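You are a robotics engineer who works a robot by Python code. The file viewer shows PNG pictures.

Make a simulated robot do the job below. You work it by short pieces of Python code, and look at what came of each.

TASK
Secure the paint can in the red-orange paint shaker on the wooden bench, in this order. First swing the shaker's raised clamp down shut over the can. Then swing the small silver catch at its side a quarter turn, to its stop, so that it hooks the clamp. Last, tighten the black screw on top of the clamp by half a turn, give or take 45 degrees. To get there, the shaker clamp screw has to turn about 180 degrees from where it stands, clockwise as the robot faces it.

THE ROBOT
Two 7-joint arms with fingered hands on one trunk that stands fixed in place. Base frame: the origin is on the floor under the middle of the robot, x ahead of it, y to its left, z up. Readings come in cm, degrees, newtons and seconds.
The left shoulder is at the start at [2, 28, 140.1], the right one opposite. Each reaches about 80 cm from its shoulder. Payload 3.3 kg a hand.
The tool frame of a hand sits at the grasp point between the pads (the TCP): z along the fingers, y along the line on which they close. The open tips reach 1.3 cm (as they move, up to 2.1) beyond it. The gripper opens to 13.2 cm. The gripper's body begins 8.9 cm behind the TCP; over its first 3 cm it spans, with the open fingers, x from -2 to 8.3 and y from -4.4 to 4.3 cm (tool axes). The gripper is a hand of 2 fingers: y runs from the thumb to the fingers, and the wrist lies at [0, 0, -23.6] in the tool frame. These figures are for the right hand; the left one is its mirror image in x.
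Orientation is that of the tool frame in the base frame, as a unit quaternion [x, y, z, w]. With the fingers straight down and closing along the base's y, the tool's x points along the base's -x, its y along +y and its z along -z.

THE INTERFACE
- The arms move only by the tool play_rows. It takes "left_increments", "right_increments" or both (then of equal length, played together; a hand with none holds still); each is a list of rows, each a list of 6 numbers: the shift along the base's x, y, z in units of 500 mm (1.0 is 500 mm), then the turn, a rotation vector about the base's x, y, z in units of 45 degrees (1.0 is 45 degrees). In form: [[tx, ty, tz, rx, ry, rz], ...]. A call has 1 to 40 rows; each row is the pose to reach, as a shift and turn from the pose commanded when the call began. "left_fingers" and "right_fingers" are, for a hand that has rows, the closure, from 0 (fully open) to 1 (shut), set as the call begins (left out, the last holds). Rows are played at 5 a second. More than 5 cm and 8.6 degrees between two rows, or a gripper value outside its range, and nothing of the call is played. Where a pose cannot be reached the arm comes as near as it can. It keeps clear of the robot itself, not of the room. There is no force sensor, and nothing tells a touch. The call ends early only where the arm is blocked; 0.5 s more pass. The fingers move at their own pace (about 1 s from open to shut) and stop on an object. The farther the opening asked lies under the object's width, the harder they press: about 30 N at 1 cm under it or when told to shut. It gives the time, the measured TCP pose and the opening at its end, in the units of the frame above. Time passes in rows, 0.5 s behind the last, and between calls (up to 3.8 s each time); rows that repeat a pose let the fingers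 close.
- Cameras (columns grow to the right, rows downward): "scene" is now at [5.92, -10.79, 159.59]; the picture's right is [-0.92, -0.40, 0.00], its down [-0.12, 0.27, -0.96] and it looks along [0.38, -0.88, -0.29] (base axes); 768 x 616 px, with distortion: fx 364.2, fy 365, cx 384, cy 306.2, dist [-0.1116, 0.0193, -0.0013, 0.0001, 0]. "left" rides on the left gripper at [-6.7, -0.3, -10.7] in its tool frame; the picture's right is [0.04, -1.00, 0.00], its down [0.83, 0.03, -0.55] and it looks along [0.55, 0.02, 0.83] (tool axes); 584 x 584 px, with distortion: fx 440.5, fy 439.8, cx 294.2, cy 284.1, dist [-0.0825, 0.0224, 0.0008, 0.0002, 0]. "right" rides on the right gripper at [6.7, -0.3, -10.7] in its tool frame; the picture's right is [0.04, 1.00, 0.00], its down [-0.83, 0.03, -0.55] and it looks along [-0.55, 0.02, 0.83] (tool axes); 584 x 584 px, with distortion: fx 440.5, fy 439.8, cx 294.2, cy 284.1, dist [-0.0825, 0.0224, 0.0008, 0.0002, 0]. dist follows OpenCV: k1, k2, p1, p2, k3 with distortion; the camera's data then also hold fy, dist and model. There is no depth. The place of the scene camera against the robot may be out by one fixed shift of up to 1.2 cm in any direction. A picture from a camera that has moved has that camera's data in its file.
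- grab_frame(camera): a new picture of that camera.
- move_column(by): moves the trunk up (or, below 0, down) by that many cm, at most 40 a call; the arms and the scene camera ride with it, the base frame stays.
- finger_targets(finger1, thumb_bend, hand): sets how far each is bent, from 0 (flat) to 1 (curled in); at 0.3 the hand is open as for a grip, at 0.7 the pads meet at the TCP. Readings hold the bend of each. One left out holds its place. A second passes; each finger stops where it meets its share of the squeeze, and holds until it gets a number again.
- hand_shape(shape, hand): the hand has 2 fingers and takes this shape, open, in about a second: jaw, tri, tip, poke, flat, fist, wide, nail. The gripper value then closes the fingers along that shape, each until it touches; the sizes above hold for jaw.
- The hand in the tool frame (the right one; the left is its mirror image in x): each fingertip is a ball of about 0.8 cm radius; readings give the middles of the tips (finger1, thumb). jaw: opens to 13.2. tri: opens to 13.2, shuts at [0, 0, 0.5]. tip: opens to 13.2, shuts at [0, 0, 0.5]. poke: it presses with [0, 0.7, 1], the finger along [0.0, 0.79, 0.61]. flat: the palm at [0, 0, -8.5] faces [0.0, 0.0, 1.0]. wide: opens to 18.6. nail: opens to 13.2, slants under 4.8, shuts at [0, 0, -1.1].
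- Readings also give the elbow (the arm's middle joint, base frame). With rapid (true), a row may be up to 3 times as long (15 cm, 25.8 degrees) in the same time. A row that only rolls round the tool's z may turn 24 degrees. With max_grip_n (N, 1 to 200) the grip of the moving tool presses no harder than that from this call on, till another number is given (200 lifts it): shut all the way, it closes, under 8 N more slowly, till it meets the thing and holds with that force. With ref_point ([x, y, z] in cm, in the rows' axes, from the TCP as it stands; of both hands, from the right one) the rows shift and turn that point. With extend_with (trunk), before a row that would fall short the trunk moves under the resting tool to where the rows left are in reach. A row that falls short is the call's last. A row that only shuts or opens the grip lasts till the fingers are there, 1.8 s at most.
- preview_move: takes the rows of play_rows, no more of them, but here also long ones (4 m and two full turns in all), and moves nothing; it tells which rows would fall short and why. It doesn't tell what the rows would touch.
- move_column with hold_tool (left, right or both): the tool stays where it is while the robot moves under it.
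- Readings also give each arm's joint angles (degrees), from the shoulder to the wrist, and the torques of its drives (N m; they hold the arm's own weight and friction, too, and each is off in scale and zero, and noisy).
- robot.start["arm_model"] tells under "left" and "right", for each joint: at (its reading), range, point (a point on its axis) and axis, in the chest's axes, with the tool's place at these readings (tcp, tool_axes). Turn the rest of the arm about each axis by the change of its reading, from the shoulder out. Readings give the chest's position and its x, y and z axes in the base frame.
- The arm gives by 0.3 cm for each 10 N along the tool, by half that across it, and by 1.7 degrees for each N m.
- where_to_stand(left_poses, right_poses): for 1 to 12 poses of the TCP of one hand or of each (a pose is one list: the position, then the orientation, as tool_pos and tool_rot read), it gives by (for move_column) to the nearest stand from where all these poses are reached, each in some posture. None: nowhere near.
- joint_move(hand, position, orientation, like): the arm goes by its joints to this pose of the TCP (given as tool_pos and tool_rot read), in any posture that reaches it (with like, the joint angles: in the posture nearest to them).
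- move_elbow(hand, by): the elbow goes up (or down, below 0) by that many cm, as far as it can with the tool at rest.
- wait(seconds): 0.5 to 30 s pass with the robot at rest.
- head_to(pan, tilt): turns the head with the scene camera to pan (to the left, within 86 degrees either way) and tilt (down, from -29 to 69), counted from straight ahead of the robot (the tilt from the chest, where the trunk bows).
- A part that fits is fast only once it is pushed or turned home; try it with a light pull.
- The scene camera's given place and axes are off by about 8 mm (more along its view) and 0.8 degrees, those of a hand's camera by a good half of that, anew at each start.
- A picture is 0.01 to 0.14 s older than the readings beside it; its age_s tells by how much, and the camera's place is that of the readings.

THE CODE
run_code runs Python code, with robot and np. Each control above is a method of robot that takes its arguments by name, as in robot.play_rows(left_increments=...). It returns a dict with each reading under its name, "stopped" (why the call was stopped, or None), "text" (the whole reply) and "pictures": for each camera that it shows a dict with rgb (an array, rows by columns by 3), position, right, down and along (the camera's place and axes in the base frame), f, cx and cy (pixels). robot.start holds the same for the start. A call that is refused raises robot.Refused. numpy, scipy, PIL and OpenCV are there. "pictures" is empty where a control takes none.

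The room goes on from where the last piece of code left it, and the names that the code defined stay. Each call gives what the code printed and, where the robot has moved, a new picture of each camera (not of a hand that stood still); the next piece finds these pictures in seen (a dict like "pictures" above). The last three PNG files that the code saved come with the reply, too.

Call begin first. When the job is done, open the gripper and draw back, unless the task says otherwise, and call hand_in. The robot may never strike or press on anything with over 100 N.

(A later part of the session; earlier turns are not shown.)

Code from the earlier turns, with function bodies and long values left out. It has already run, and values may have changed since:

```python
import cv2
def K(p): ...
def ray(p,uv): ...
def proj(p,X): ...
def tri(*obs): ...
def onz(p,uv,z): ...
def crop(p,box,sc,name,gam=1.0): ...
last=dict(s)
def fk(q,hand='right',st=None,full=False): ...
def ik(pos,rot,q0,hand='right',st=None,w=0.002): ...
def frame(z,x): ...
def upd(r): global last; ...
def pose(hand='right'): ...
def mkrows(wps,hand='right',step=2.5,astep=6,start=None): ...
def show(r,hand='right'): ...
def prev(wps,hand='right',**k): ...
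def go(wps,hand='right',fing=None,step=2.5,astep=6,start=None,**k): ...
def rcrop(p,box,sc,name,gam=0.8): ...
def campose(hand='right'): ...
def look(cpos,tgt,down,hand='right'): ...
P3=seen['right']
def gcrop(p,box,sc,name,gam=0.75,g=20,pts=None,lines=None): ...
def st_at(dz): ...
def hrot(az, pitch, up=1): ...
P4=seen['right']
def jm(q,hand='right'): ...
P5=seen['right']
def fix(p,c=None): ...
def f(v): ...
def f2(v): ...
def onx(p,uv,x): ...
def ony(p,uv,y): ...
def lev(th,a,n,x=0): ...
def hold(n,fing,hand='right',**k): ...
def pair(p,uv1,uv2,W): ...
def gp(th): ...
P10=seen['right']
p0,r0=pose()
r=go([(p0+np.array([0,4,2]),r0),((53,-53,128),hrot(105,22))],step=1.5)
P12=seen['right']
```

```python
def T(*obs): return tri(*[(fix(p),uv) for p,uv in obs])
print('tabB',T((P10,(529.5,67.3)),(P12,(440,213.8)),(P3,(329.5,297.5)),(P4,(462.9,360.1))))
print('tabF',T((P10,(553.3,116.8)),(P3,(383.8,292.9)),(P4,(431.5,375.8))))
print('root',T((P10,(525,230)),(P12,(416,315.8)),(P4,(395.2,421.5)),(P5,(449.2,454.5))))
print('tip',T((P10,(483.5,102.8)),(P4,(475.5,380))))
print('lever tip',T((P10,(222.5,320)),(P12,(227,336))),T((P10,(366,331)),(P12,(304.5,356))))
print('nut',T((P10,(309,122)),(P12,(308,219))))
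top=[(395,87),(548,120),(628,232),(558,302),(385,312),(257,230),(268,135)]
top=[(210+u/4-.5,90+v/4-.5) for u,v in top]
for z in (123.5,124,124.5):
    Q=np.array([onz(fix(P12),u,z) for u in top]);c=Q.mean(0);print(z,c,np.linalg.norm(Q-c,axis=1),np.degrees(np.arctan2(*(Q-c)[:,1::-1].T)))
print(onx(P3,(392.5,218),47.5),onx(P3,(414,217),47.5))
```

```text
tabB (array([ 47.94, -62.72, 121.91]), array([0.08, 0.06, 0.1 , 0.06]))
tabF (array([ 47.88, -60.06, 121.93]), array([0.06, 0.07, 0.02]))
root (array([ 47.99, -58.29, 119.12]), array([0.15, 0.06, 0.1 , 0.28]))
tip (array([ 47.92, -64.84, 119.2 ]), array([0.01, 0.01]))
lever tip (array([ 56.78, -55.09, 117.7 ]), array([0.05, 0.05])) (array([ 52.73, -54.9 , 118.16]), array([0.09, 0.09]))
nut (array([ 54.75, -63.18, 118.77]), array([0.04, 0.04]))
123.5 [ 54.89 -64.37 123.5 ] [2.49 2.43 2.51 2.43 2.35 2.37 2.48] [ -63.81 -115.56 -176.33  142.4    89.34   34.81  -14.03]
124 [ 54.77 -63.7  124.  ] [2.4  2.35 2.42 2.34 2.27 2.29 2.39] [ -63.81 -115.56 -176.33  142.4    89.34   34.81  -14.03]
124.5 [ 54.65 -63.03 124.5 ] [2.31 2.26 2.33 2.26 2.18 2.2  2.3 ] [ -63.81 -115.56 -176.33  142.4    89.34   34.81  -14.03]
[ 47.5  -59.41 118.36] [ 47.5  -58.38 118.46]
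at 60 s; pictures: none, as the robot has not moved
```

```python
CP=np.array([47.95,-58.85,120.85])
def cp(al,pt=38,r=2.6,off=184):
    rt=hrot(al+off,pt);a=np.radians(al)
    return CP+r*np.array([np.cos(a),np.sin(a),0])-0.5*rt[:,2],rt
def ikpath(wps,q0=None,st=None):
    q=np.array(last['right_joint angles']) if q0 is None else q0
    for p,rt in wps:
        q,e=ik(np.array(p),rt,q,st=st);print(np.array(p),q.round(0),round(e,2),fk(q,st=st,full=True)[2][3].round(0))
p,rt=cp(-90)
w=[(p-6*rt[:,2],rt),(p,rt)]+[cp(a) for a in np.linspace(-80,0,9)]
ikpath(w)
prev(w,astep=8)
```

```text
[ 47.59 -56.34 124.85] [ 85. -14.  48.  68.  82.   8.  32.] 0.0 [ 31. -23. 134.]
[ 47.92 -61.06 121.16] [82. -8. 52. 64. 76.  5. 35.] 0.0 [ 31. -26. 132.]
[ 48.31 -61.03 121.16] [ 77. -11.  49.  77.  73.  -7.  21.] 0.0 [ 31. -25. 130.]
[ 48.68 -60.93 121.16] [ 75. -11.  49.  86.  73. -18.   8.] 0.0 [ 31. -24. 129.]
[ 49.03 -60.78 121.16] [ 74. -10.  50.  92.  74. -29.  -4.] 0.0 [ 31. -25. 129.]
[ 49.35 -60.56 121.16] [ 75.  -8.  52.  96.  77. -39. -18.] 0.0 [ 31. -26. 129.]
[ 49.62 -60.29 121.16] [ 79.  -4.  57.  96.  82. -46. -34.] 0.0 [ 31. -28. 131.]
[ 49.85 -59.98 121.16] [ 91.  -2.  73.  95.  82. -45. -57.] 0.0 [ 32. -30. 136.]
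[ 50.01 -59.63 121.16] [103.   5.  87.  92.  82. -38. -78.] 0.0 [ 30. -33. 141.]
[ 50.12 -59.26 121.16] [112.  14.  98.  85.  82. -30. -94.] 0.0 [ 28. -37. 145.]
[ 50.16 -58.88 121.16] [ 118.   23.  106.   77.   82.  -20. -104.] 0.0 [ 26. -42. 146.]
every row is in reach
right fingertips at the last pose, as now bent (base frame): [[50.9, -62.9, 121.0], [50.2, -54.6, 121.1]]
at 60 s; pictures: scene
```

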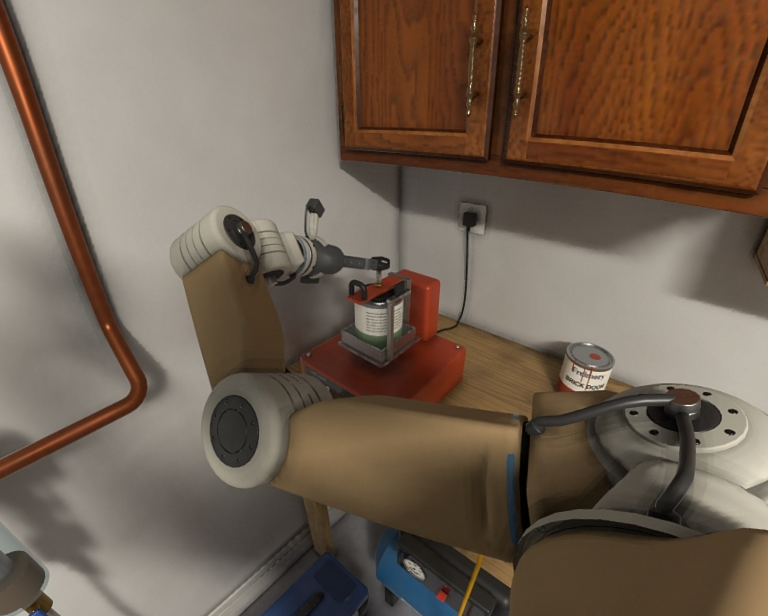

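```python
r=upd(robot.move_column(by=9,hold_tool='right'));show(r)
ikpath(w)
prev(w,astep=8)
r=go([(p-5*rt[:,2],rt)],fing=0.82,step=1.5)
```

```text
t 61.5 stopped None pos [53.06, -53.08, 127.81] rot [0.655, -0.505, 0.445, 0.343] w 6.61 
 q [68.6, -18.8, 29.6, 72.2, 75.0, 1.9, 38.2] tq [15.01, -0.17, -4.35, 3.04, -1.15, 0.49, -0.01] elbow [28.88, -19.86, 129.18] chest [0.64, -0.09, 137.08]
[ 47.59 -56.34 124.85] [ 80. -14.  46.  69.  82.   5.  34.] 0.0 [ 31. -23. 134.]
[ 47.92 -61.06 121.16] [78. -8. 50. 64. 75.  2. 37.] 0.0 [ 31. -26. 133.]
[ 48.31 -61.03 121.16] [ 73. -10.  48.  77.  73.  -9.  24.] 0.0 [ 31. -25. 130.]
[ 48.68 -60.93 121.16] [ 70. -11.  47.  87.  72. -20.  12.] 0.0 [ 30. -24. 129.]
[ 49.03 -60.78 121.16] [ 69. -10.  48.  93.  72. -31.   0.] 0.0 [ 30. -25. 129.]
[ 49.35 -60.56 121.16] [ 70.  -7.  50.  96.  75. -42. -13.] 0.0 [ 30. -26. 129.]
[ 49.62 -60.29 121.16] [ 72.  -3.  53.  96.  81. -52. -28.] 0.0 [ 31. -28. 130.]
[ 49.85 -59.98 121.16] [ 84.  -2.  70.  95.  82. -50. -53.] 0.0 [ 32. -30. 135.]
[ 50.01 -59.63 121.16] [ 98.   5.  87.  92.  82. -43. -77.] 0.0 [ 31. -33. 141.]
[ 50.12 -59.26 121.16] [108.  14.  99.  85.  82. -33. -94.] 0.0 [ 29. -38. 145.]
[ 50.16 -58.88 121.16] [ 114.   23.  107.   77.   82.  -23. -105.] 0.0 [ 26. -42. 147.]
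every row is in reach
right fingertips at the last pose, as now bent (base frame): [[50.8, -62.9, 121.0], [50.2, -54.7, 121.1]]
t 63.3 stopped None pos [47.62, -57.16, 124.37] rot [0.659, -0.611, 0.32, 0.299] w 2.4 
 q [81.8, -16.3, 53.6, 72.1, 75.6, 9.4, 31.1] tq [15.17, 0.37, -5.74, 1.43, -1.05, 0.38, 0.05] elbow [30.63, -22.15, 135.36] chest [0.4, -0.14, 137.64]
at 63 s; pictures: scene, right, left
```

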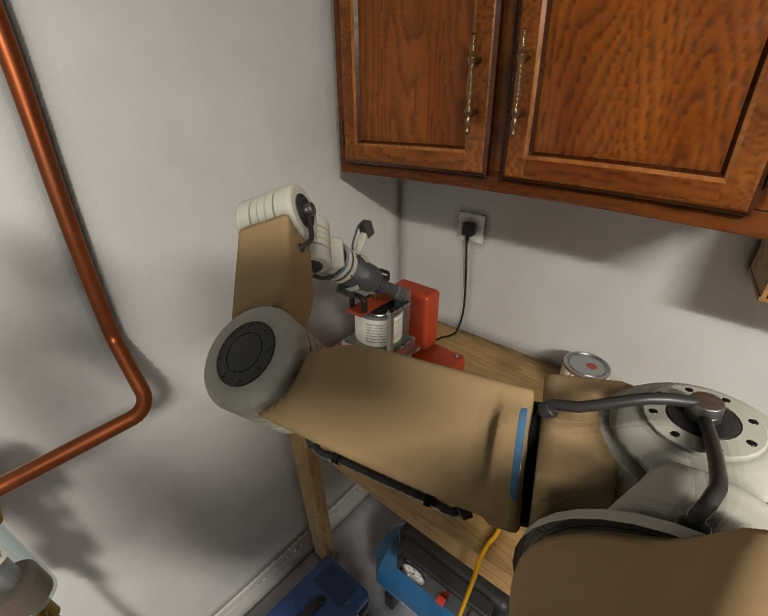

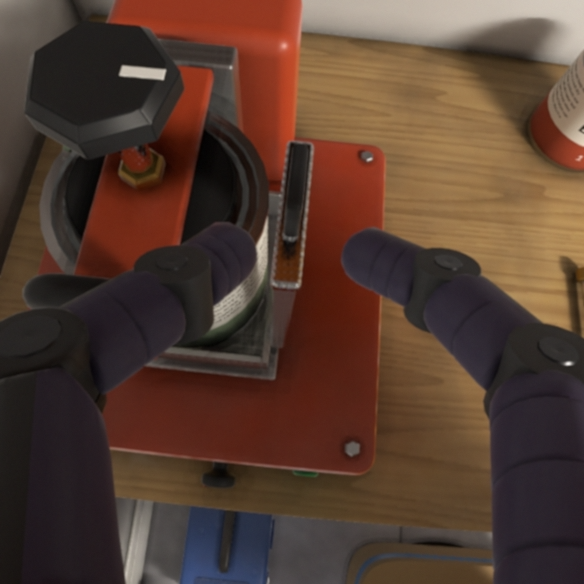

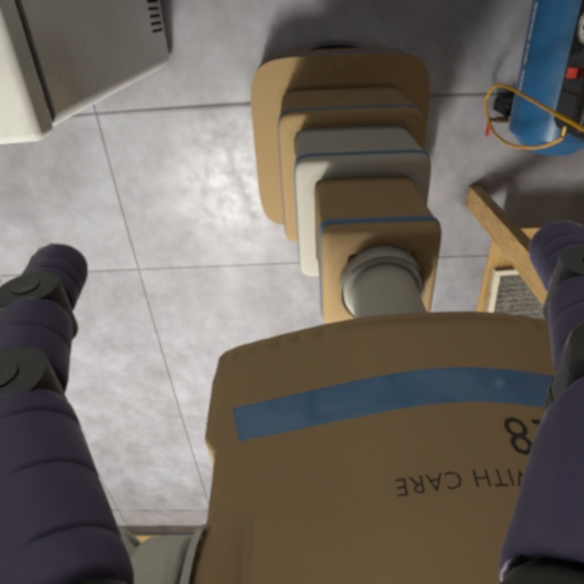

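```python
P13=seen['right']
print(proj(fix(P13),[(47.94,-62.72,121.91),(47.88,-60.06,121.93),(47.99,-58.29,119.12),(47.92,-64.84,119.2)]))
r=go([(p-2*rt[:,2],rt)],step=1)
r=go([(p,rt)],step=0.7)
```

```text
[[301.59 146.29]
 [296.14 209.31]
 [285.75 282.4 ]
 [303.07 143.86]]
t 64.6 stopped None pos [47.91, -59.52, 122.45] rot [0.655, -0.616, 0.32, 0.297] w 2.38 
 q [80.4, -12.9, 55.8, 69.3, 72.5, 7.8, 33.4] tq [14.78, 0.06, -5.47, 1.66, -1.01, 0.36, -0.01] elbow [30.97, -23.96, 134.38] chest [0.4, -0.19, 137.65]
t 66.2 stopped None pos [47.89, -60.97, 121.17] rot [0.658, -0.61, 0.323, 0.301] w 2.38 
 q [78.7, -11.4, 56.3, 68.9, 70.3, 6.2, 33.1] tq [14.31, 0.06, -5.57, 2.09, -1.04, 0.43, 0.01] elbow [30.82, -24.75, 133.54] chest [0.4, -0.18, 137.65]
at 66 s; pictures: scene, right
```

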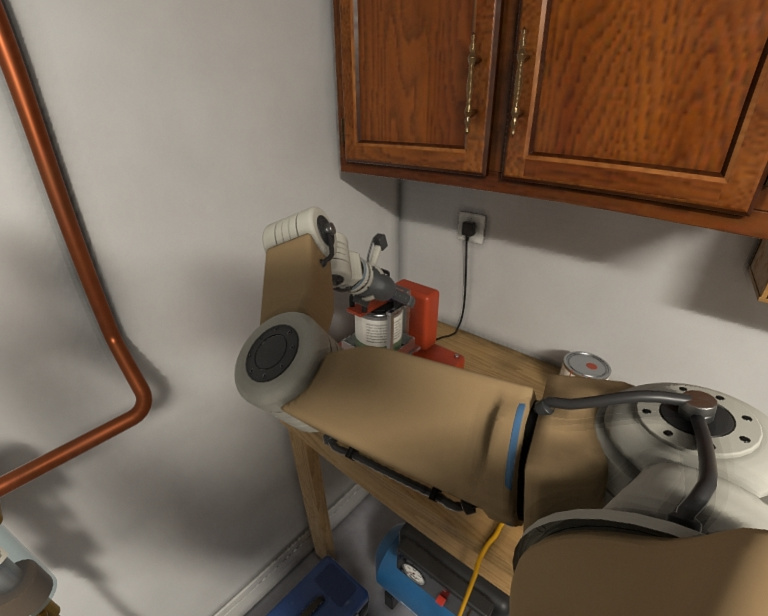

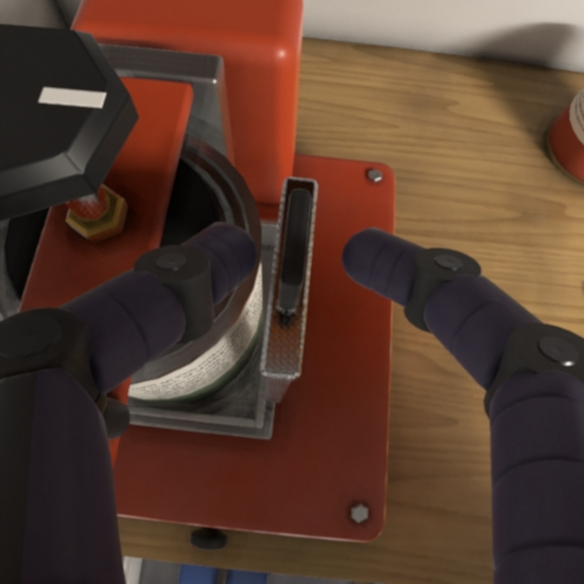

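```python
CP=np.array([48.03,-58.85,120.85])
r=go([cp(-90)],step=0.7)
r=hold(5,1.0,max_grip_n=8)
r=go([cp(a) for a in np.linspace(-87,-60,10)],astep=4)
```

```text
t 66.9 stopped None pos [48.03, -60.91, 121.1] rot [0.658, -0.614, 0.318, 0.299] w 2.38 
 q [79.8, -10.6, 57.1, 66.9, 70.9, 6.9, 34.0] tq [15.02, 0.63, -5.4, 2.11, -1.16, 0.34, 0.01] elbow [31.08, -24.99, 133.82] chest [0.4, -0.19, 137.64]
t 69.0 stopped None pos [47.87, -61.06, 121.23] rot [0.658, -0.614, 0.318, 0.299] w 0.13 
 q [79.7, -10.6, 57.1, 67.0, 70.8, 6.8, 33.9] tq [14.95, 0.03, -5.64, 1.96, -0.97, 0.55, 0.02] elbow [31.08, -24.99, 133.82] chest [0.56, -0.01, 137.56]
 tips [[-0.05, 0.85, 0.52], [-0.02, -0.99, 0.47]] [0.7, 0.69]
t 71.5 stopped None pos [49.16, -60.88, 121.1] rot [0.793, -0.422, 0.388, 0.207] w 0.18 
 q [71.9, -12.9, 54.4, 94.1, 67.3, -28.4, -1.8] tq [12.91, -0.34, -4.82, 0.51, -0.35, -0.31, 0.01] elbow [29.77, -23.72, 130.1] chest [0.37, -0.15, 137.61]
at 71 s; pictures: scene, right
```

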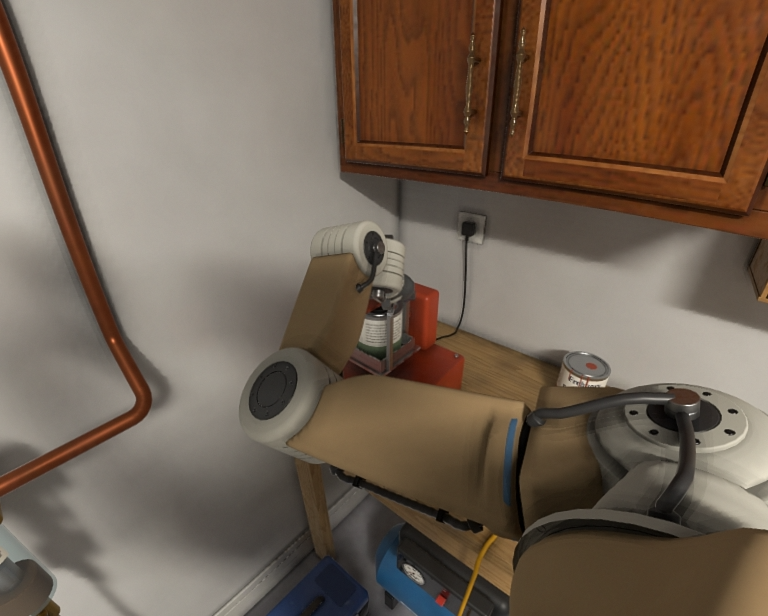

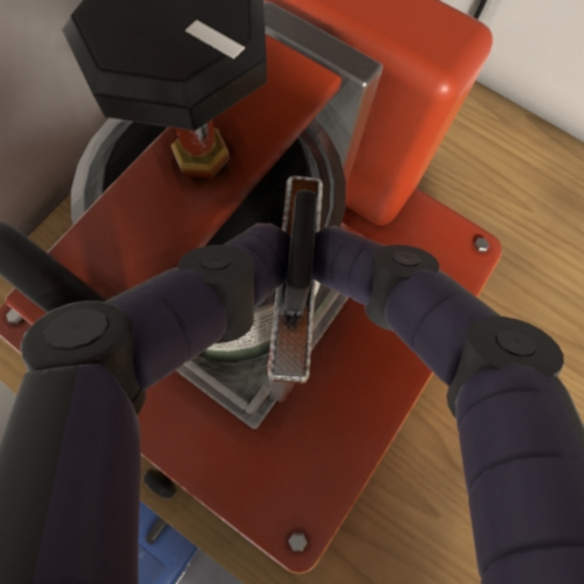

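```python
w=[cp(a) for a in np.linspace(-57,-15,15)]
pv=prev(w,astep=4)
if 'every row' in pv['text']: r=go(w,astep=4)
```

```text
every row is in reach
right fingertips at the last pose, as now bent (base frame): [[50.4, -60.2, 120.8], [50.7, -58.5, 120.9]]
t 74.9 stopped None pos [50.16, -59.46, 121.08] rot [0.894, -0.086, 0.437, 0.042] w 0.16 
 q [102.0, 8.2, 90.9, 89.4, 84.1, -40.4, -85.9] tq [11.26, -2.62, -4.42, -0.92, 0.58, -0.09, 0.0] elbow [29.73, -35.01, 143.05] chest [0.39, -0.29, 137.2]
at 75 s; pictures: scene, right
```

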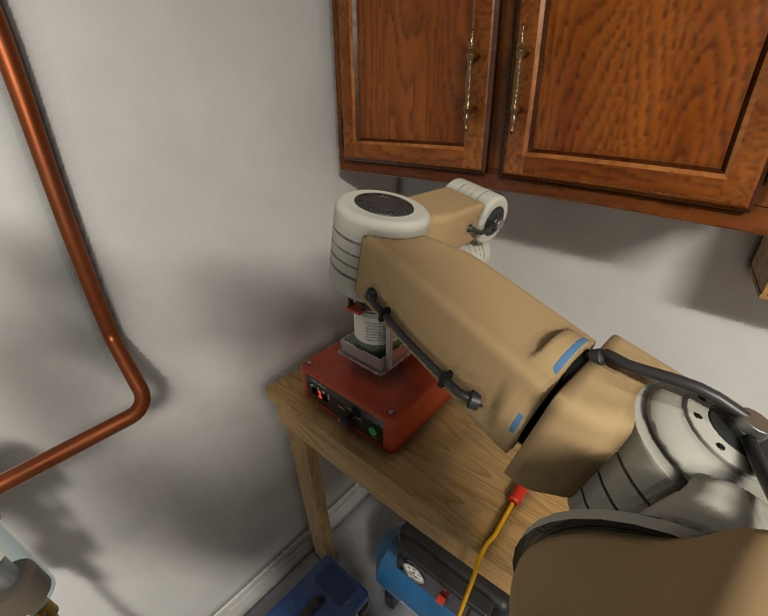

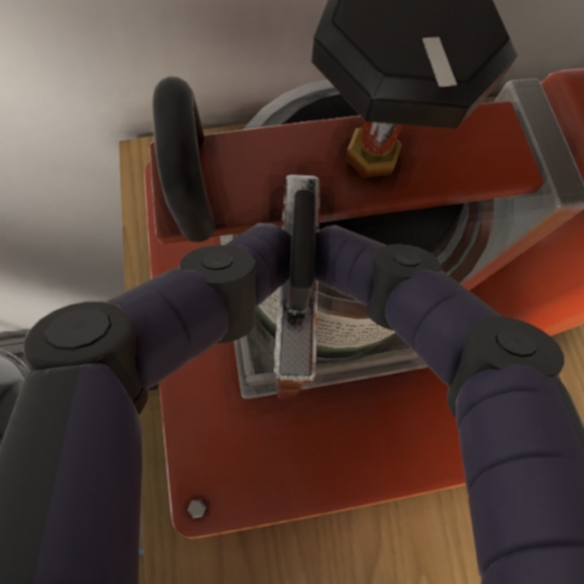

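```python
P14=seen['right']
def barang(p,uvt,uvr,z=119.15):
    a=onz(fix(p),uvt,z);b=onz(fix(p),uvr,z);return np.degrees(np.arctan2(*(a-b)[1::-1])),a,b
print(barang(P13,(301,143),(286,285)),barang(P14,(303,177),(294,378)))
w=[cp(a) for a in np.linspace(-12,0,5)]
pv=prev(w,astep=4)
if 'every row' in pv['text']: r=go(w,astep=4)
```

```text
(np.float64(-89.58463837476933), array([ 48.02, -64.91, 119.15]), array([ 47.97, -58.17, 119.15])) (np.float64(-12.015765591195672), array([ 53.93, -60.25, 119.15]), array([ 47.17, -58.81, 119.15]))
every row is in reach
right fingertips at the last pose, as now bent (base frame): [[50.7, -59.6, 120.9], [50.5, -57.9, 121.0]]
t 76.3 stopped None pos [50.16, -59.02, 121.18] rot [0.9, 0.033, 0.435, -0.017] w 0.13 
 q [112.4, 21.9, 103.9, 76.4, 84.8, -25.2, -103.7] tq [10.68, -5.15, -2.81, -2.3, 1.48, -0.38, -0.04] elbow [26.08, -41.67, 146.51] chest [0.29, -0.33, 137.24]
at 76 s; pictures: scene, right
```

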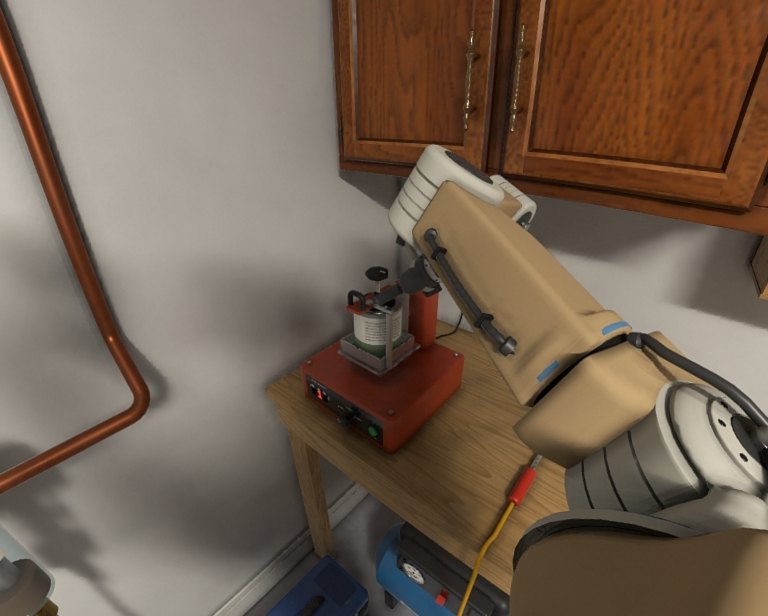

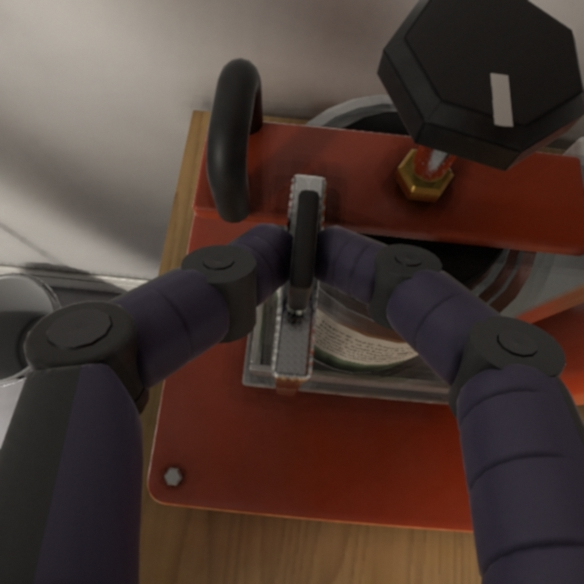

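```python
P15=seen['right'];print(barang(P15,(310,177),(293,377)))
r=upd(robot.play_rows(right_increments=[[0,0.1/50,0,0,0,1/45],[0,0.2/50,0,0,0,2/45],[0,0.2/50,0,0,0,2/45]]));show(r)
```

```text
(np.float64(0.9082159245241819), array([ 54.01, -58.94, 119.15]), array([ 47.2 , -59.05, 119.15]))
t 77.0 stopped None pos [50.12, -58.94, 121.22] rot [0.898, 0.046, 0.437, -0.023] w 0.03 
 q [114.4, 23.9, 107.2, 75.7, 83.4, -22.0, -106.7] tq [10.43, -7.02, -1.58, -2.99, 2.42, -0.12, -0.03] elbow [25.55, -41.9, 147.24] chest [0.37, -0.44, 137.38]
at 77 s; pictures: scene
```

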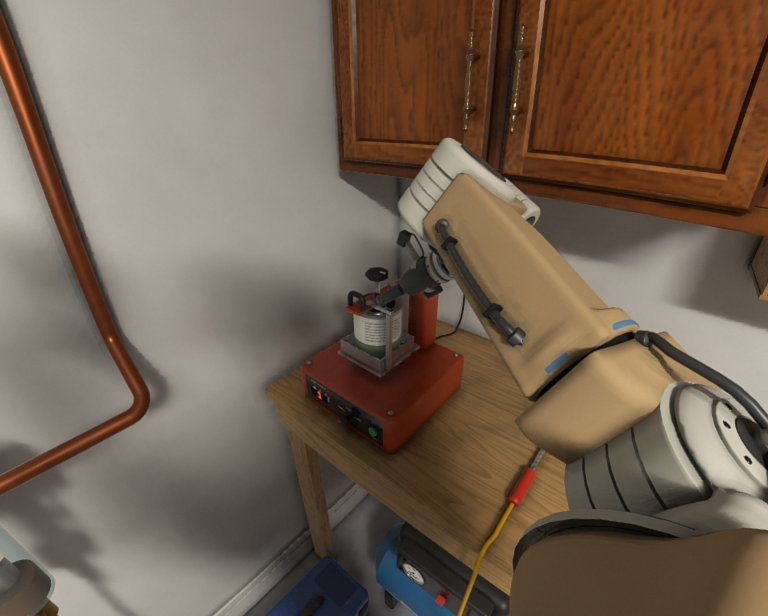

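```python
r=hold(4,0.85)
p0,r0=pose()
r=go([(p0-5*r0[:,2],r0)],step=1)
```

```text
t 78.6 stopped None pos [50.14, -58.63, 121.11] rot [0.898, 0.047, 0.437, -0.025] w 1.9 
 q [114.3, 24.0, 107.3, 75.4, 83.5, -21.9, -106.6] tq [11.0, -4.01, -3.6, -2.14, 0.39, -0.6, 0.03] elbow [25.83, -42.23, 147.17] chest [0.36, -0.24, 137.3]
 tips [[-0.07, 1.79, 0.48], [0.09, -1.72, 0.45]] [0.64, 0.64]
t 80.2 stopped None pos [46.34, -58.89, 124.23] rot [0.898, 0.047, 0.437, -0.025] w 1.93 
 q [125.9, 25.9, 107.0, 85.0, 83.6, -11.6, -116.4] tq [9.93, -6.28, -3.39, -2.43, 0.61, -0.54, 0.02] elbow [22.81, -43.35, 151.31] chest [0.34, -0.25, 137.34]
at 80 s; pictures: scene, right
```

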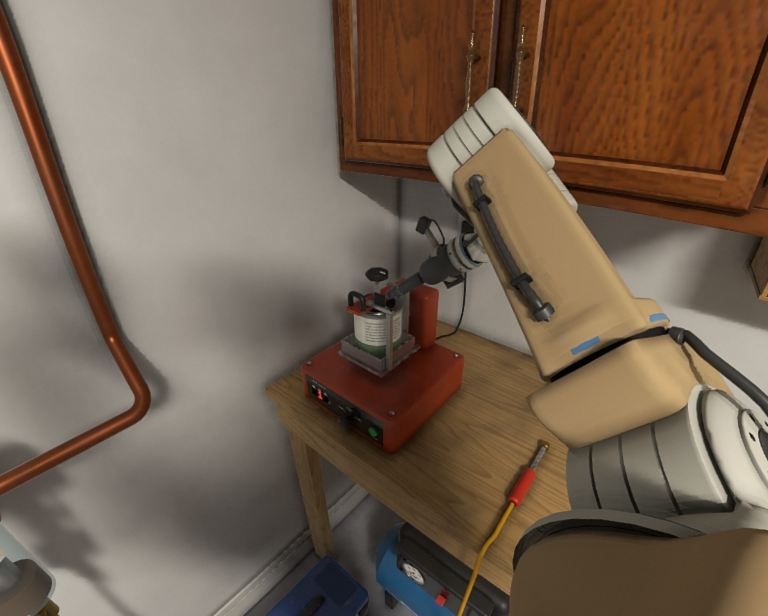

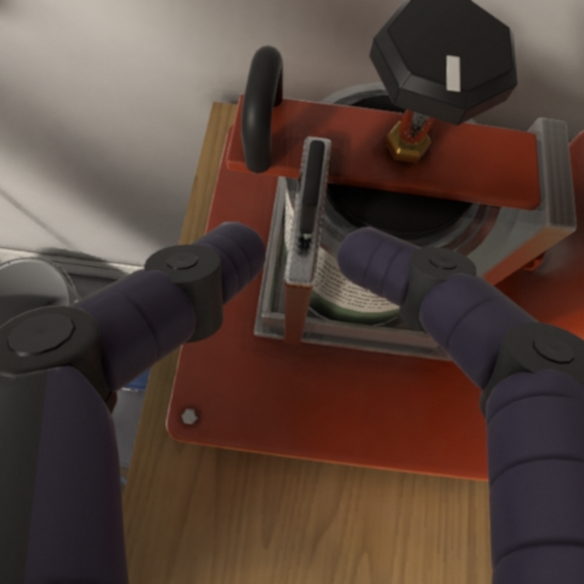

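```python
P16=seen['right'];print(barang(P16,(318,140),(299,283)))
def mark(p,near,win=60,thr=None):
    im=p['rgb'].astype(float).mean(2);x0,y0=int(max(0,near[0]-win)),int(max(0,near[1]-win))
    sub=im[y0:int(near[1]+win),x0:int(near[0]+win)]
    thr=thr or 110
    n,lab=cv2.connectedComponents((sub>thr).astype(np.uint8))
    ys,xs=np.nonzero(lab>0);i=np.argmin((xs+x0-near[0])**2+(ys+y0-near[1])**2)
    ys,xs=np.nonzero(lab==lab[ys[i],xs[i]]);return np.c_[xs+x0,ys+y0].astype(float)
ms=[(P16,(453,74)),(P15,(501,100)),(P14,(439,62)),(P13,(142,73)),(P12,(349,144.5))]
mk=[(p,mark(p,u)) for p,u in ms]
X,e=T(*[(p,tuple(m.mean(0))) for p,m in mk]);print(X,e)
def mang(p,m,z):
    Q=np.array([onz(fix(p),tuple(u),z) for u in m[::3]])[:,:2];c=Q.mean(0);v=np.linalg.svd(Q-c,full_matrices=False)[2][0]
    d=c-np.array([54.75,-63.1])
    if v@d<0:v=-v
    return c,np.degrees(np.arctan2(v[1],v[0]))%360,np.degrees(np.arctan2(d[1],d[0]))%360
for p,m in mk:print(len(m),mang(p,m,X[2]))
gcrop(P13,(10,10,210,210),5,'a.png',gam=0.55)
gcrop(P16,(350,0,550,200),5,'b.png',gam=0.55)
```

```text
(np.float64(0.3736224222592644), array([ 54.25, -59.07, 119.15]), array([ 47.42, -59.12, 119.15]))
[ 53.18 -62.85 124.87] [0.22 0.36 0.18 0.09 0.16]
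427 (array([ 53.25, -63.08]), np.float64(181.13997162312972), np.float64(179.31523391329938))
1 (array([ 53.6 , -62.72]), np.float64(180.0), np.float64(161.63240212854257))
698 (array([ 53.03, -62.96]), np.float64(179.00647928748631), np.float64(175.26765251458477))
501 (array([ 53.11, -62.73]), np.float64(179.57685690371318), np.float64(167.35095071363463))
173 (array([ 53.1 , -62.61]), np.float64(179.3846984302479), np.float64(163.31353304321345))
at 80 s; pictures: a.png, b.png
```

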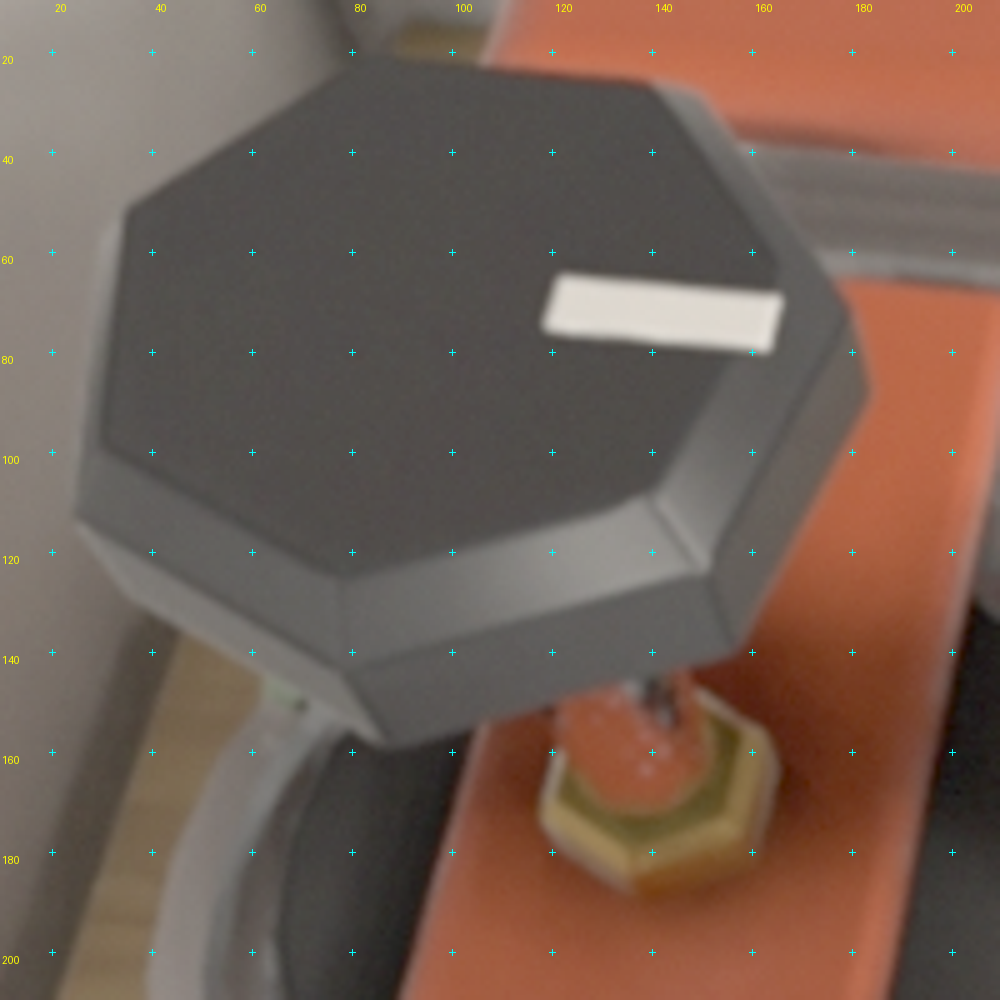

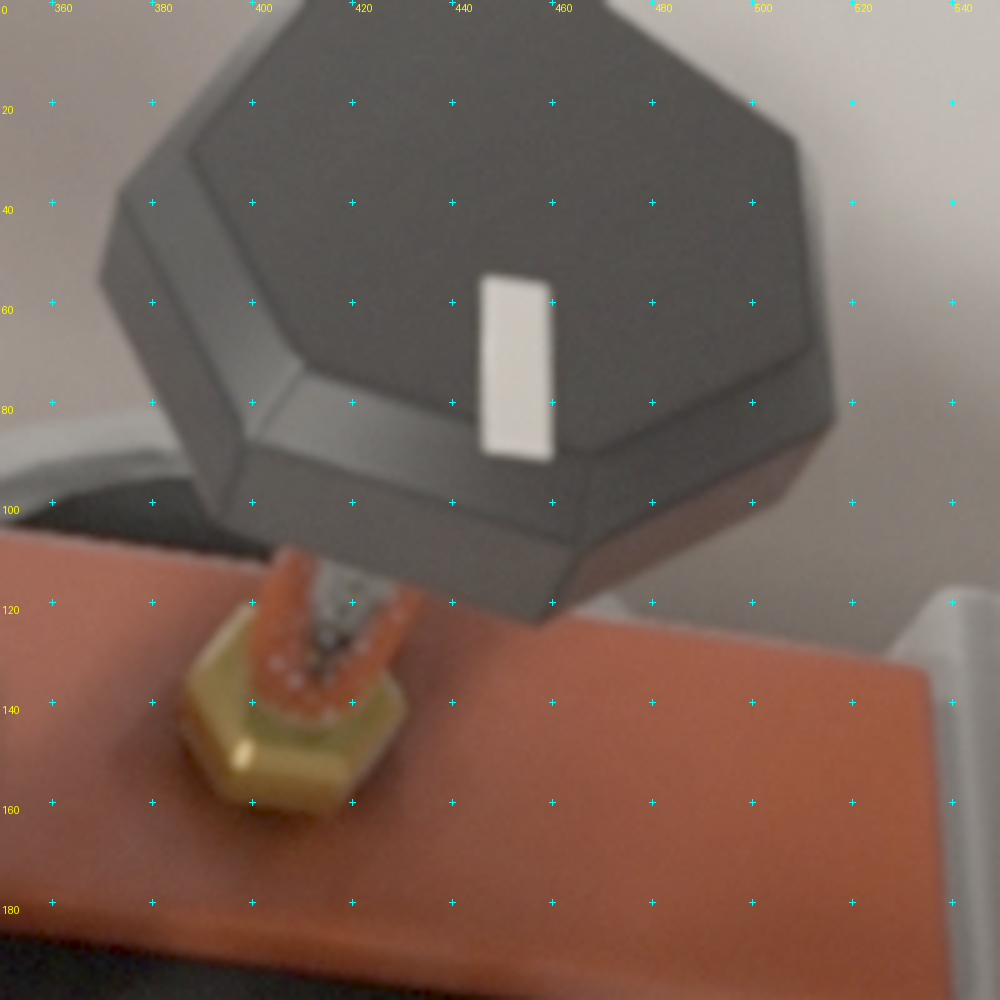

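```python
a=lambda u,v:(10+u/5-.5,10+v/5-.5);b=lambda u,v:(350+u/5-.5,v/5-.5)
C={}
for nm,u,v in [('t141',(655,497),(305,367)),('m141',(708,570),(248,440)),('l141',(740,655),(217,520)),('m193',(848,312),(578,548)),('l193',(872,390),(540,626)),('t90',(343,580),(187,153)),('m90',(340,672),(120,192)),('l90',(383,750),(98,280))]:
    C[nm],e=T((P13,a(*u)),(P16,b(*v)));print(nm,C[nm],e)
top13=[a(*u) for u in [(343,580),(655,497),(787,275),(650,83),(370,62),(127,210),(100,445)]]
for z in(124.4,124.7):
    Q=np.array([onz(fix(P13),u,z) for u in top13]);c=Q.mean(0);print(z,c,np.linalg.norm(Q-c,axis=1),np.degrees(np.arctan2(*(Q-c)[:,1::-1].T)))
print(T((P13,a(660,780)),(P16,b(298,715))))
```

```text
t141 [ 53.07 -61.67 124.63] [0.14 0.14]
m141 [ 52.77 -61.41 124.27] [0.13 0.13]
l141 [ 52.76 -61.38 123.48] [0.15 0.15]
m193 [ 52.32 -63.63 124.23] [0.13 0.13]
l193 [ 52.31 -63.67 123.47] [0.12 0.12]
t90 [ 54.8  -60.81 124.66] [0.13 0.13]
m90 [ 54.91 -60.44 124.21] [0.12 0.12]
l90 [ 54.97 -60.44 123.36] [0.12 0.12]
124.4 [ 54.89 -63.14 124.4 ] [2.28 2.34 2.32 2.28 2.3  2.35 2.3 ] [  91.16  141.77 -168.91 -115.2   -63.61  -13.71   37.52]
124.7 [ 54.7  -62.86 124.7 ] [2.21 2.27 2.26 2.22 2.23 2.29 2.24] [  91.16  141.77 -168.91 -115.2   -63.61  -13.71   37.52]
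(array([ 55.02, -63.21, 118.79]), array([0.08, 0.08]))
at 80 s; pictures: none, as the robot has not moved
```

```python
KC=np.array([54.8,-63.0,123.85])
def kp(az,pt=25,back=0,dz=0):
    rt=hrot(az,pt);return KC+np.array([0,0,dz])-(0.5+back)*rt[:,2],rt
p0,r0=pose()
w0=[(p0+np.array([0,0,3]),r0),kp(167,back=6,dz=1)]
w=w0+[kp(167)]+[kp(a) for a in np.linspace(160,105,12)]
ikpath(w);prev(w)
r=go(w0,step=1.5,astep=4)
r=hold(4,0.45)
```

```text
[ 46.34 -58.89 127.23] [ 130.   25.  106.   83.   82.   -7. -113.] 0.0 [ 22. -43. 153.]
[ 49.06 -61.67 127.6 ] [ 129.   18.  113.   98.   67.  -32. -108.] 0.0 [ 24. -40. 153.]
[ 54.36 -62.9  124.06] [121.  21. 122.  84.  55. -32. -96.] 0.0 [ 26. -41. 150.]
[ 54.37 -62.85 124.06] [122.  15. 125.  91.  43. -34. -88.] 0.0 [ 26. -38. 151.]
[ 54.39 -62.81 124.06] [123.  11. 128.  94.  34. -35. -81.] 0.0 [ 27. -36. 151.]
[ 54.41 -62.77 124.06] [123.   8. 131.  96.  24. -34. -73.] 0.0 [ 27. -34. 152.]
[ 54.43 -62.74 124.06] [123.   5. 134.  96.  14. -32. -65.] 0.0 [ 27. -32. 152.]
[ 54.45 -62.71 124.06] [123.   2. 137.  96.   5. -28. -57.] 0.0 [ 28. -31. 151.]
[ 54.48 -62.68 124.06] [122.  -1. 139.  95.  -2. -23. -50.] 0.0 [ 28. -30. 151.]
[ 54.51 -62.65 124.06] [120.  -2. 141.  92.  -8. -17. -44.] 0.0 [ 28. -29. 150.]
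[ 54.54 -62.63 124.06] [119.  -4. 142.  89. -13. -11. -40.] 0.0 [ 29. -28. 150.]
[ 54.57 -62.61 124.06] [117.  -5. 143.  85. -17.  -4. -36.] 0.0 [ 29. -27. 149.]
[ 54.61 -62.59 124.06] [115.  -6. 144.  80. -21.   4. -34.] 0.0 [ 29. -27. 148.]
[ 54.65 -62.57 124.06] [113.  -6. 144.  75. -24.  12. -32.] 0.0 [ 30. -27. 146.]
[ 54.68 -62.56 124.06] [110.  -6. 143.  68. -27.  21. -31.] 0.0 [ 30. -27. 145.]
every row is in reach
right fingertips at the last pose, as now bent (base frame): [[53.1, -63.6, 123.9], [56.5, -62.7, 123.9]]
t 82.2 stopped None pos [49.03, -61.79, 127.57] rot [0.838, -0.094, 0.534, 0.061] w 1.93 
 q [134.3, 20.7, 117.4, 100.5, 62.5, -28.1, -112.4] tq [9.12, -6.47, -2.42, -2.77, 0.43, -0.73, 0.06] elbow [21.92, -40.89, 154.88] chest [0.34, -0.22, 137.28]
t 83.8 stopped None pos [49.02, -61.79, 127.57] rot [0.838, -0.094, 0.534, 0.061] w 7.3 
 q [134.3, 20.7, 117.4, 100.5, 62.5, -28.2, -112.4] tq [9.38, -5.99, -2.5, -3.11, 0.53, -0.68, 0.01] elbow [21.92, -40.89, 154.88] chest [0.32, -0.22, 137.28]
 tips [[-0.01, 4.42, 0.57], [-0.05, -4.52, 0.5]] [0.48, 0.48]
at 84 s; pictures: scene, right
```

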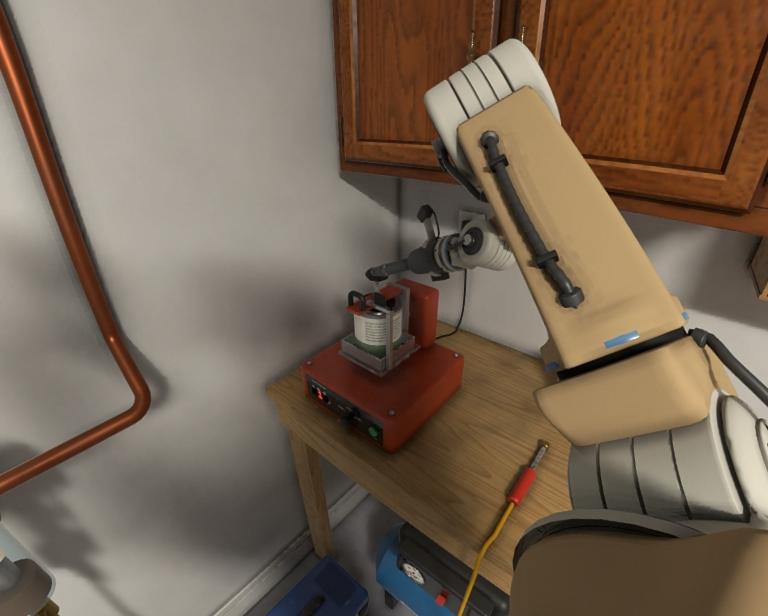

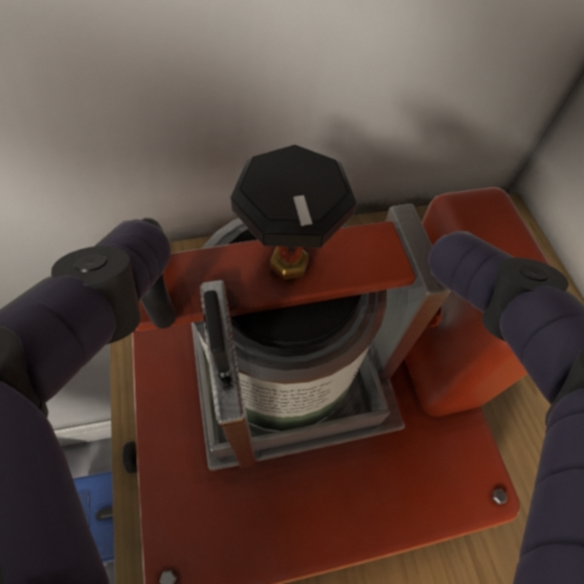

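```python
P17=seen['right'];print(proj(fix(P17),[(54.8,-63.0,124.65)]))
r=go([kp(167,back=2.5),kp(167)],step=1)
```

```text
[[295.4  182.13]]
t 85.9 stopped None pos [54.33, -62.97, 124.13] rot [0.838, -0.094, 0.534, 0.062] w 7.3 
 q [125.4, 23.1, 126.6, 86.5, 51.7, -29.2, -101.5] tq [10.67, -5.6, -2.3, -3.07, 0.18, -0.8, 0.05] elbow [24.23, -41.35, 150.95] chest [0.37, -0.24, 137.34]
at 86 s; pictures: scene, right
```

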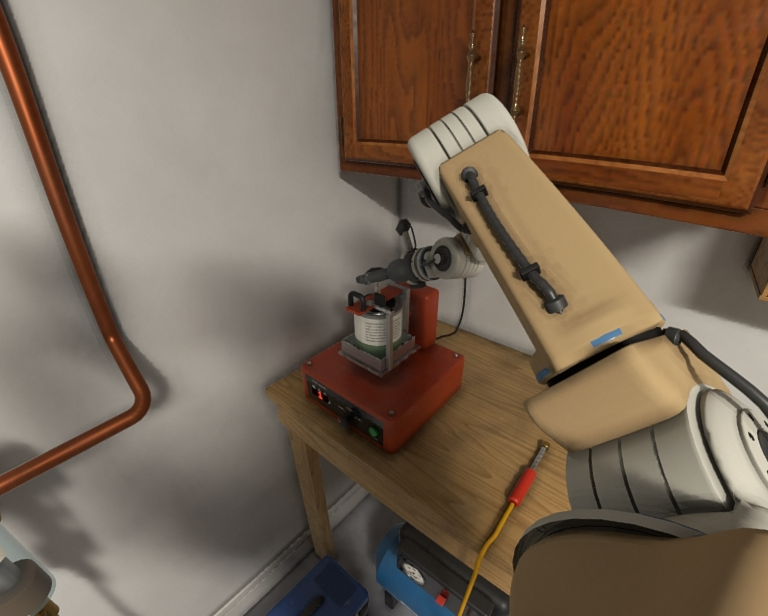

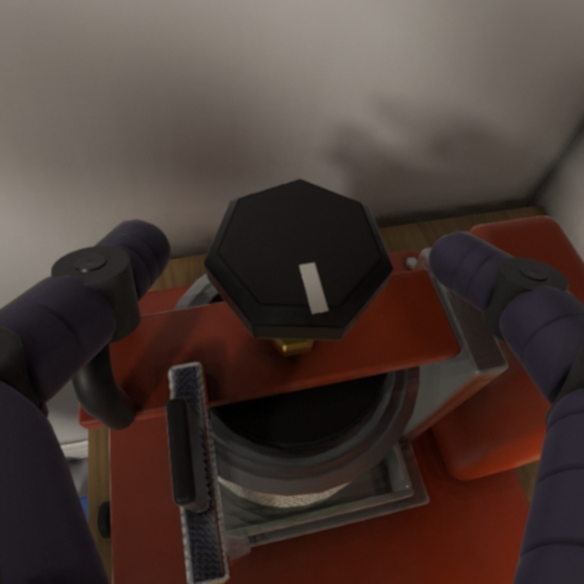

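```python
P18=seen['right']
r=hold(6,0.85,max_grip_n=20)
r=go([kp(a) for a in np.linspace(164.5,147,8)],astep=4)
```

```text
t 88.0 stopped None pos [54.45, -62.83, 124.06] rot [0.838, -0.094, 0.534, 0.061] w 4.27 
 q [125.4, 23.0, 126.6, 86.6, 51.7, -29.2, -101.5] tq [11.64, -4.67, -3.22, -3.64, -0.14, -1.08, 0.03] elbow [24.03, -41.68, 151.15] chest [0.38, -0.2, 137.34]
 tips [[-0.06, 2.68, 0.41], [-0.02, -3.15, 0.47]] [0.58, 0.56]
t 90.1 stopped None pos [54.41, -62.82, 124.05] rot [0.809, -0.242, 0.515, 0.149] w 4.16 
 q [121.2, 3.0, 127.9, 97.2, 21.8, -34.1, -64.4] tq [12.36, -3.26, -3.91, -2.53, -0.55, -0.31, 0.06] elbow [27.78, -31.83, 150.98] chest [0.5, -0.23, 137.31]
at 90 s; pictures: scene, right
```

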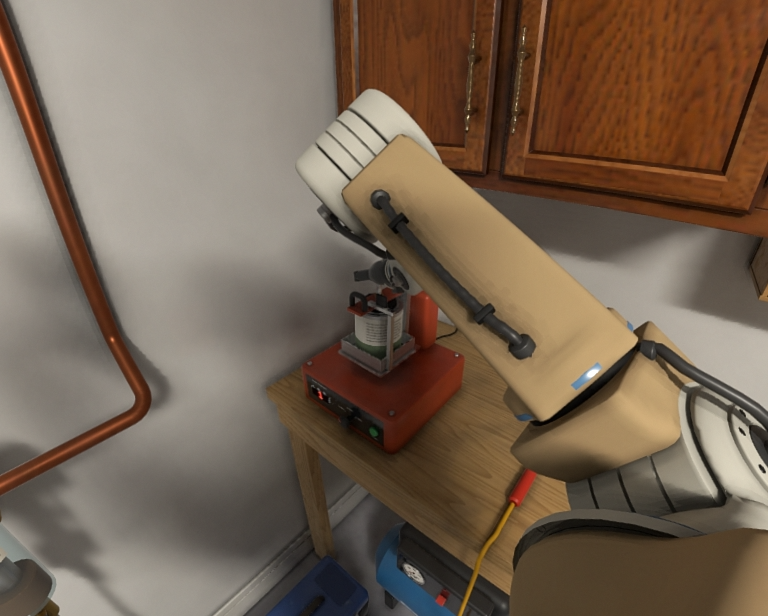

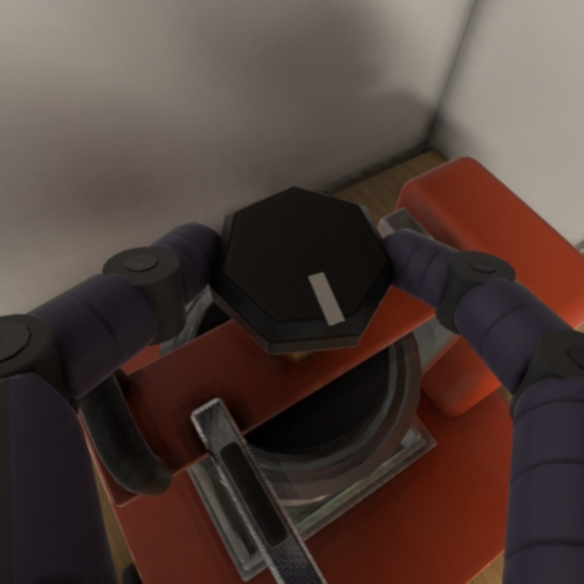

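```python
def ma(p,u1,u2,z=124.65):
    a=onz(fix(p),u1,z);b=onz(fix(p),u2,z);return np.degrees(np.arctan2(*(b-a)[1::-1]))%360
print(ma(P18,(307,264),(320,313)),ma(seen['right'],(316,275),(337,323)))
w=[kp(a) for a in np.linspace(144,105,14)]
pv=prev(w,astep=4)
if 'every row' in pv['text']: r=go(w,astep=4)
```

```text
179.77998275733086 167.01668305729112
every row is in reach
right fingertips at the last pose, as now bent (base frame): [[52.1, -63.7, 124.0], [57.5, -62.2, 124.0]]
t 93.2 stopped None pos [54.59, -62.88, 124.11] rot [0.668, -0.513, 0.426, 0.331] w 4.16 
 q [106.8, -11.2, 129.6, 71.4, -12.7, 22.2, -20.2] tq [14.56, -2.37, -3.89, -2.8, -0.58, 0.03, 0.04] elbow [30.37, -24.62, 144.04] chest [0.66, -0.27, 137.31]
at 93 s; pictures: scene, right
```

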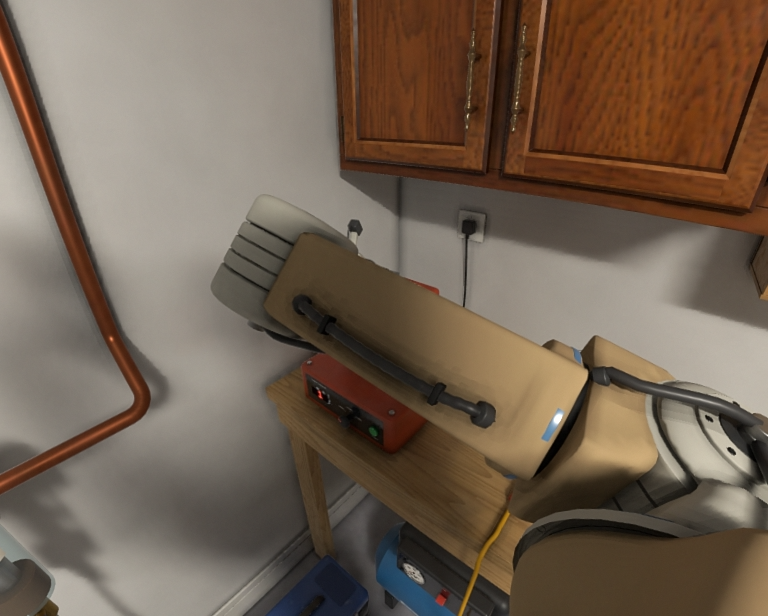

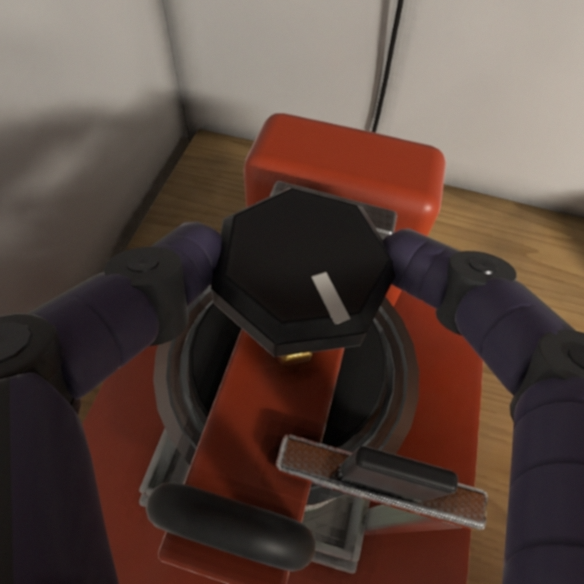

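```python
print(ma(seen['right'],(319,275),(344,322)))
r=hold(5,0.42)
w=[kp(105,dz=0.3)]+[kp(a,dz=0.3) for a in np.linspace(111,168,11)]+[kp(168,back=0.1)]
pv=prev(w,astep=6.5)
if 'every row' in pv['text']: r=go(w,astep=6.5)
```

```text
128.7338668808064
t 95.1 stopped None pos [54.56, -62.49, 124.08] rot [0.669, -0.513, 0.425, 0.331] w 7.72 
 q [106.7, -11.2, 129.6, 71.1, -12.6, 22.6, -20.3] tq [14.96, -0.91, -5.29, -2.49, -1.38, -0.24, 0.02] elbow [30.55, -24.52, 143.86] chest [0.65, -0.19, 137.22]
 tips [[0.03, 4.64, 0.58], [-0.04, -4.7, 0.47]] [0.47, 0.47]
every row is in reach
right fingertips at the last pose, as now bent (base frame): [[53.8, -67.6, 124.0], [55.8, -58.5, 124.0]]
t 98.2 stopped None pos [54.4, -62.88, 124.09] rot [0.838, -0.09, 0.536, 0.056] w 7.72 
 q [114.0, 16.7, 112.0, 83.5, 63.0, -39.4, -89.6] tq [11.29, -2.88, -4.05, -2.72, 0.07, -0.6, 0.01] elbow [27.58, -38.94, 147.54] chest [0.46, -0.19, 137.41]
at 98 s; pictures: scene, right
```

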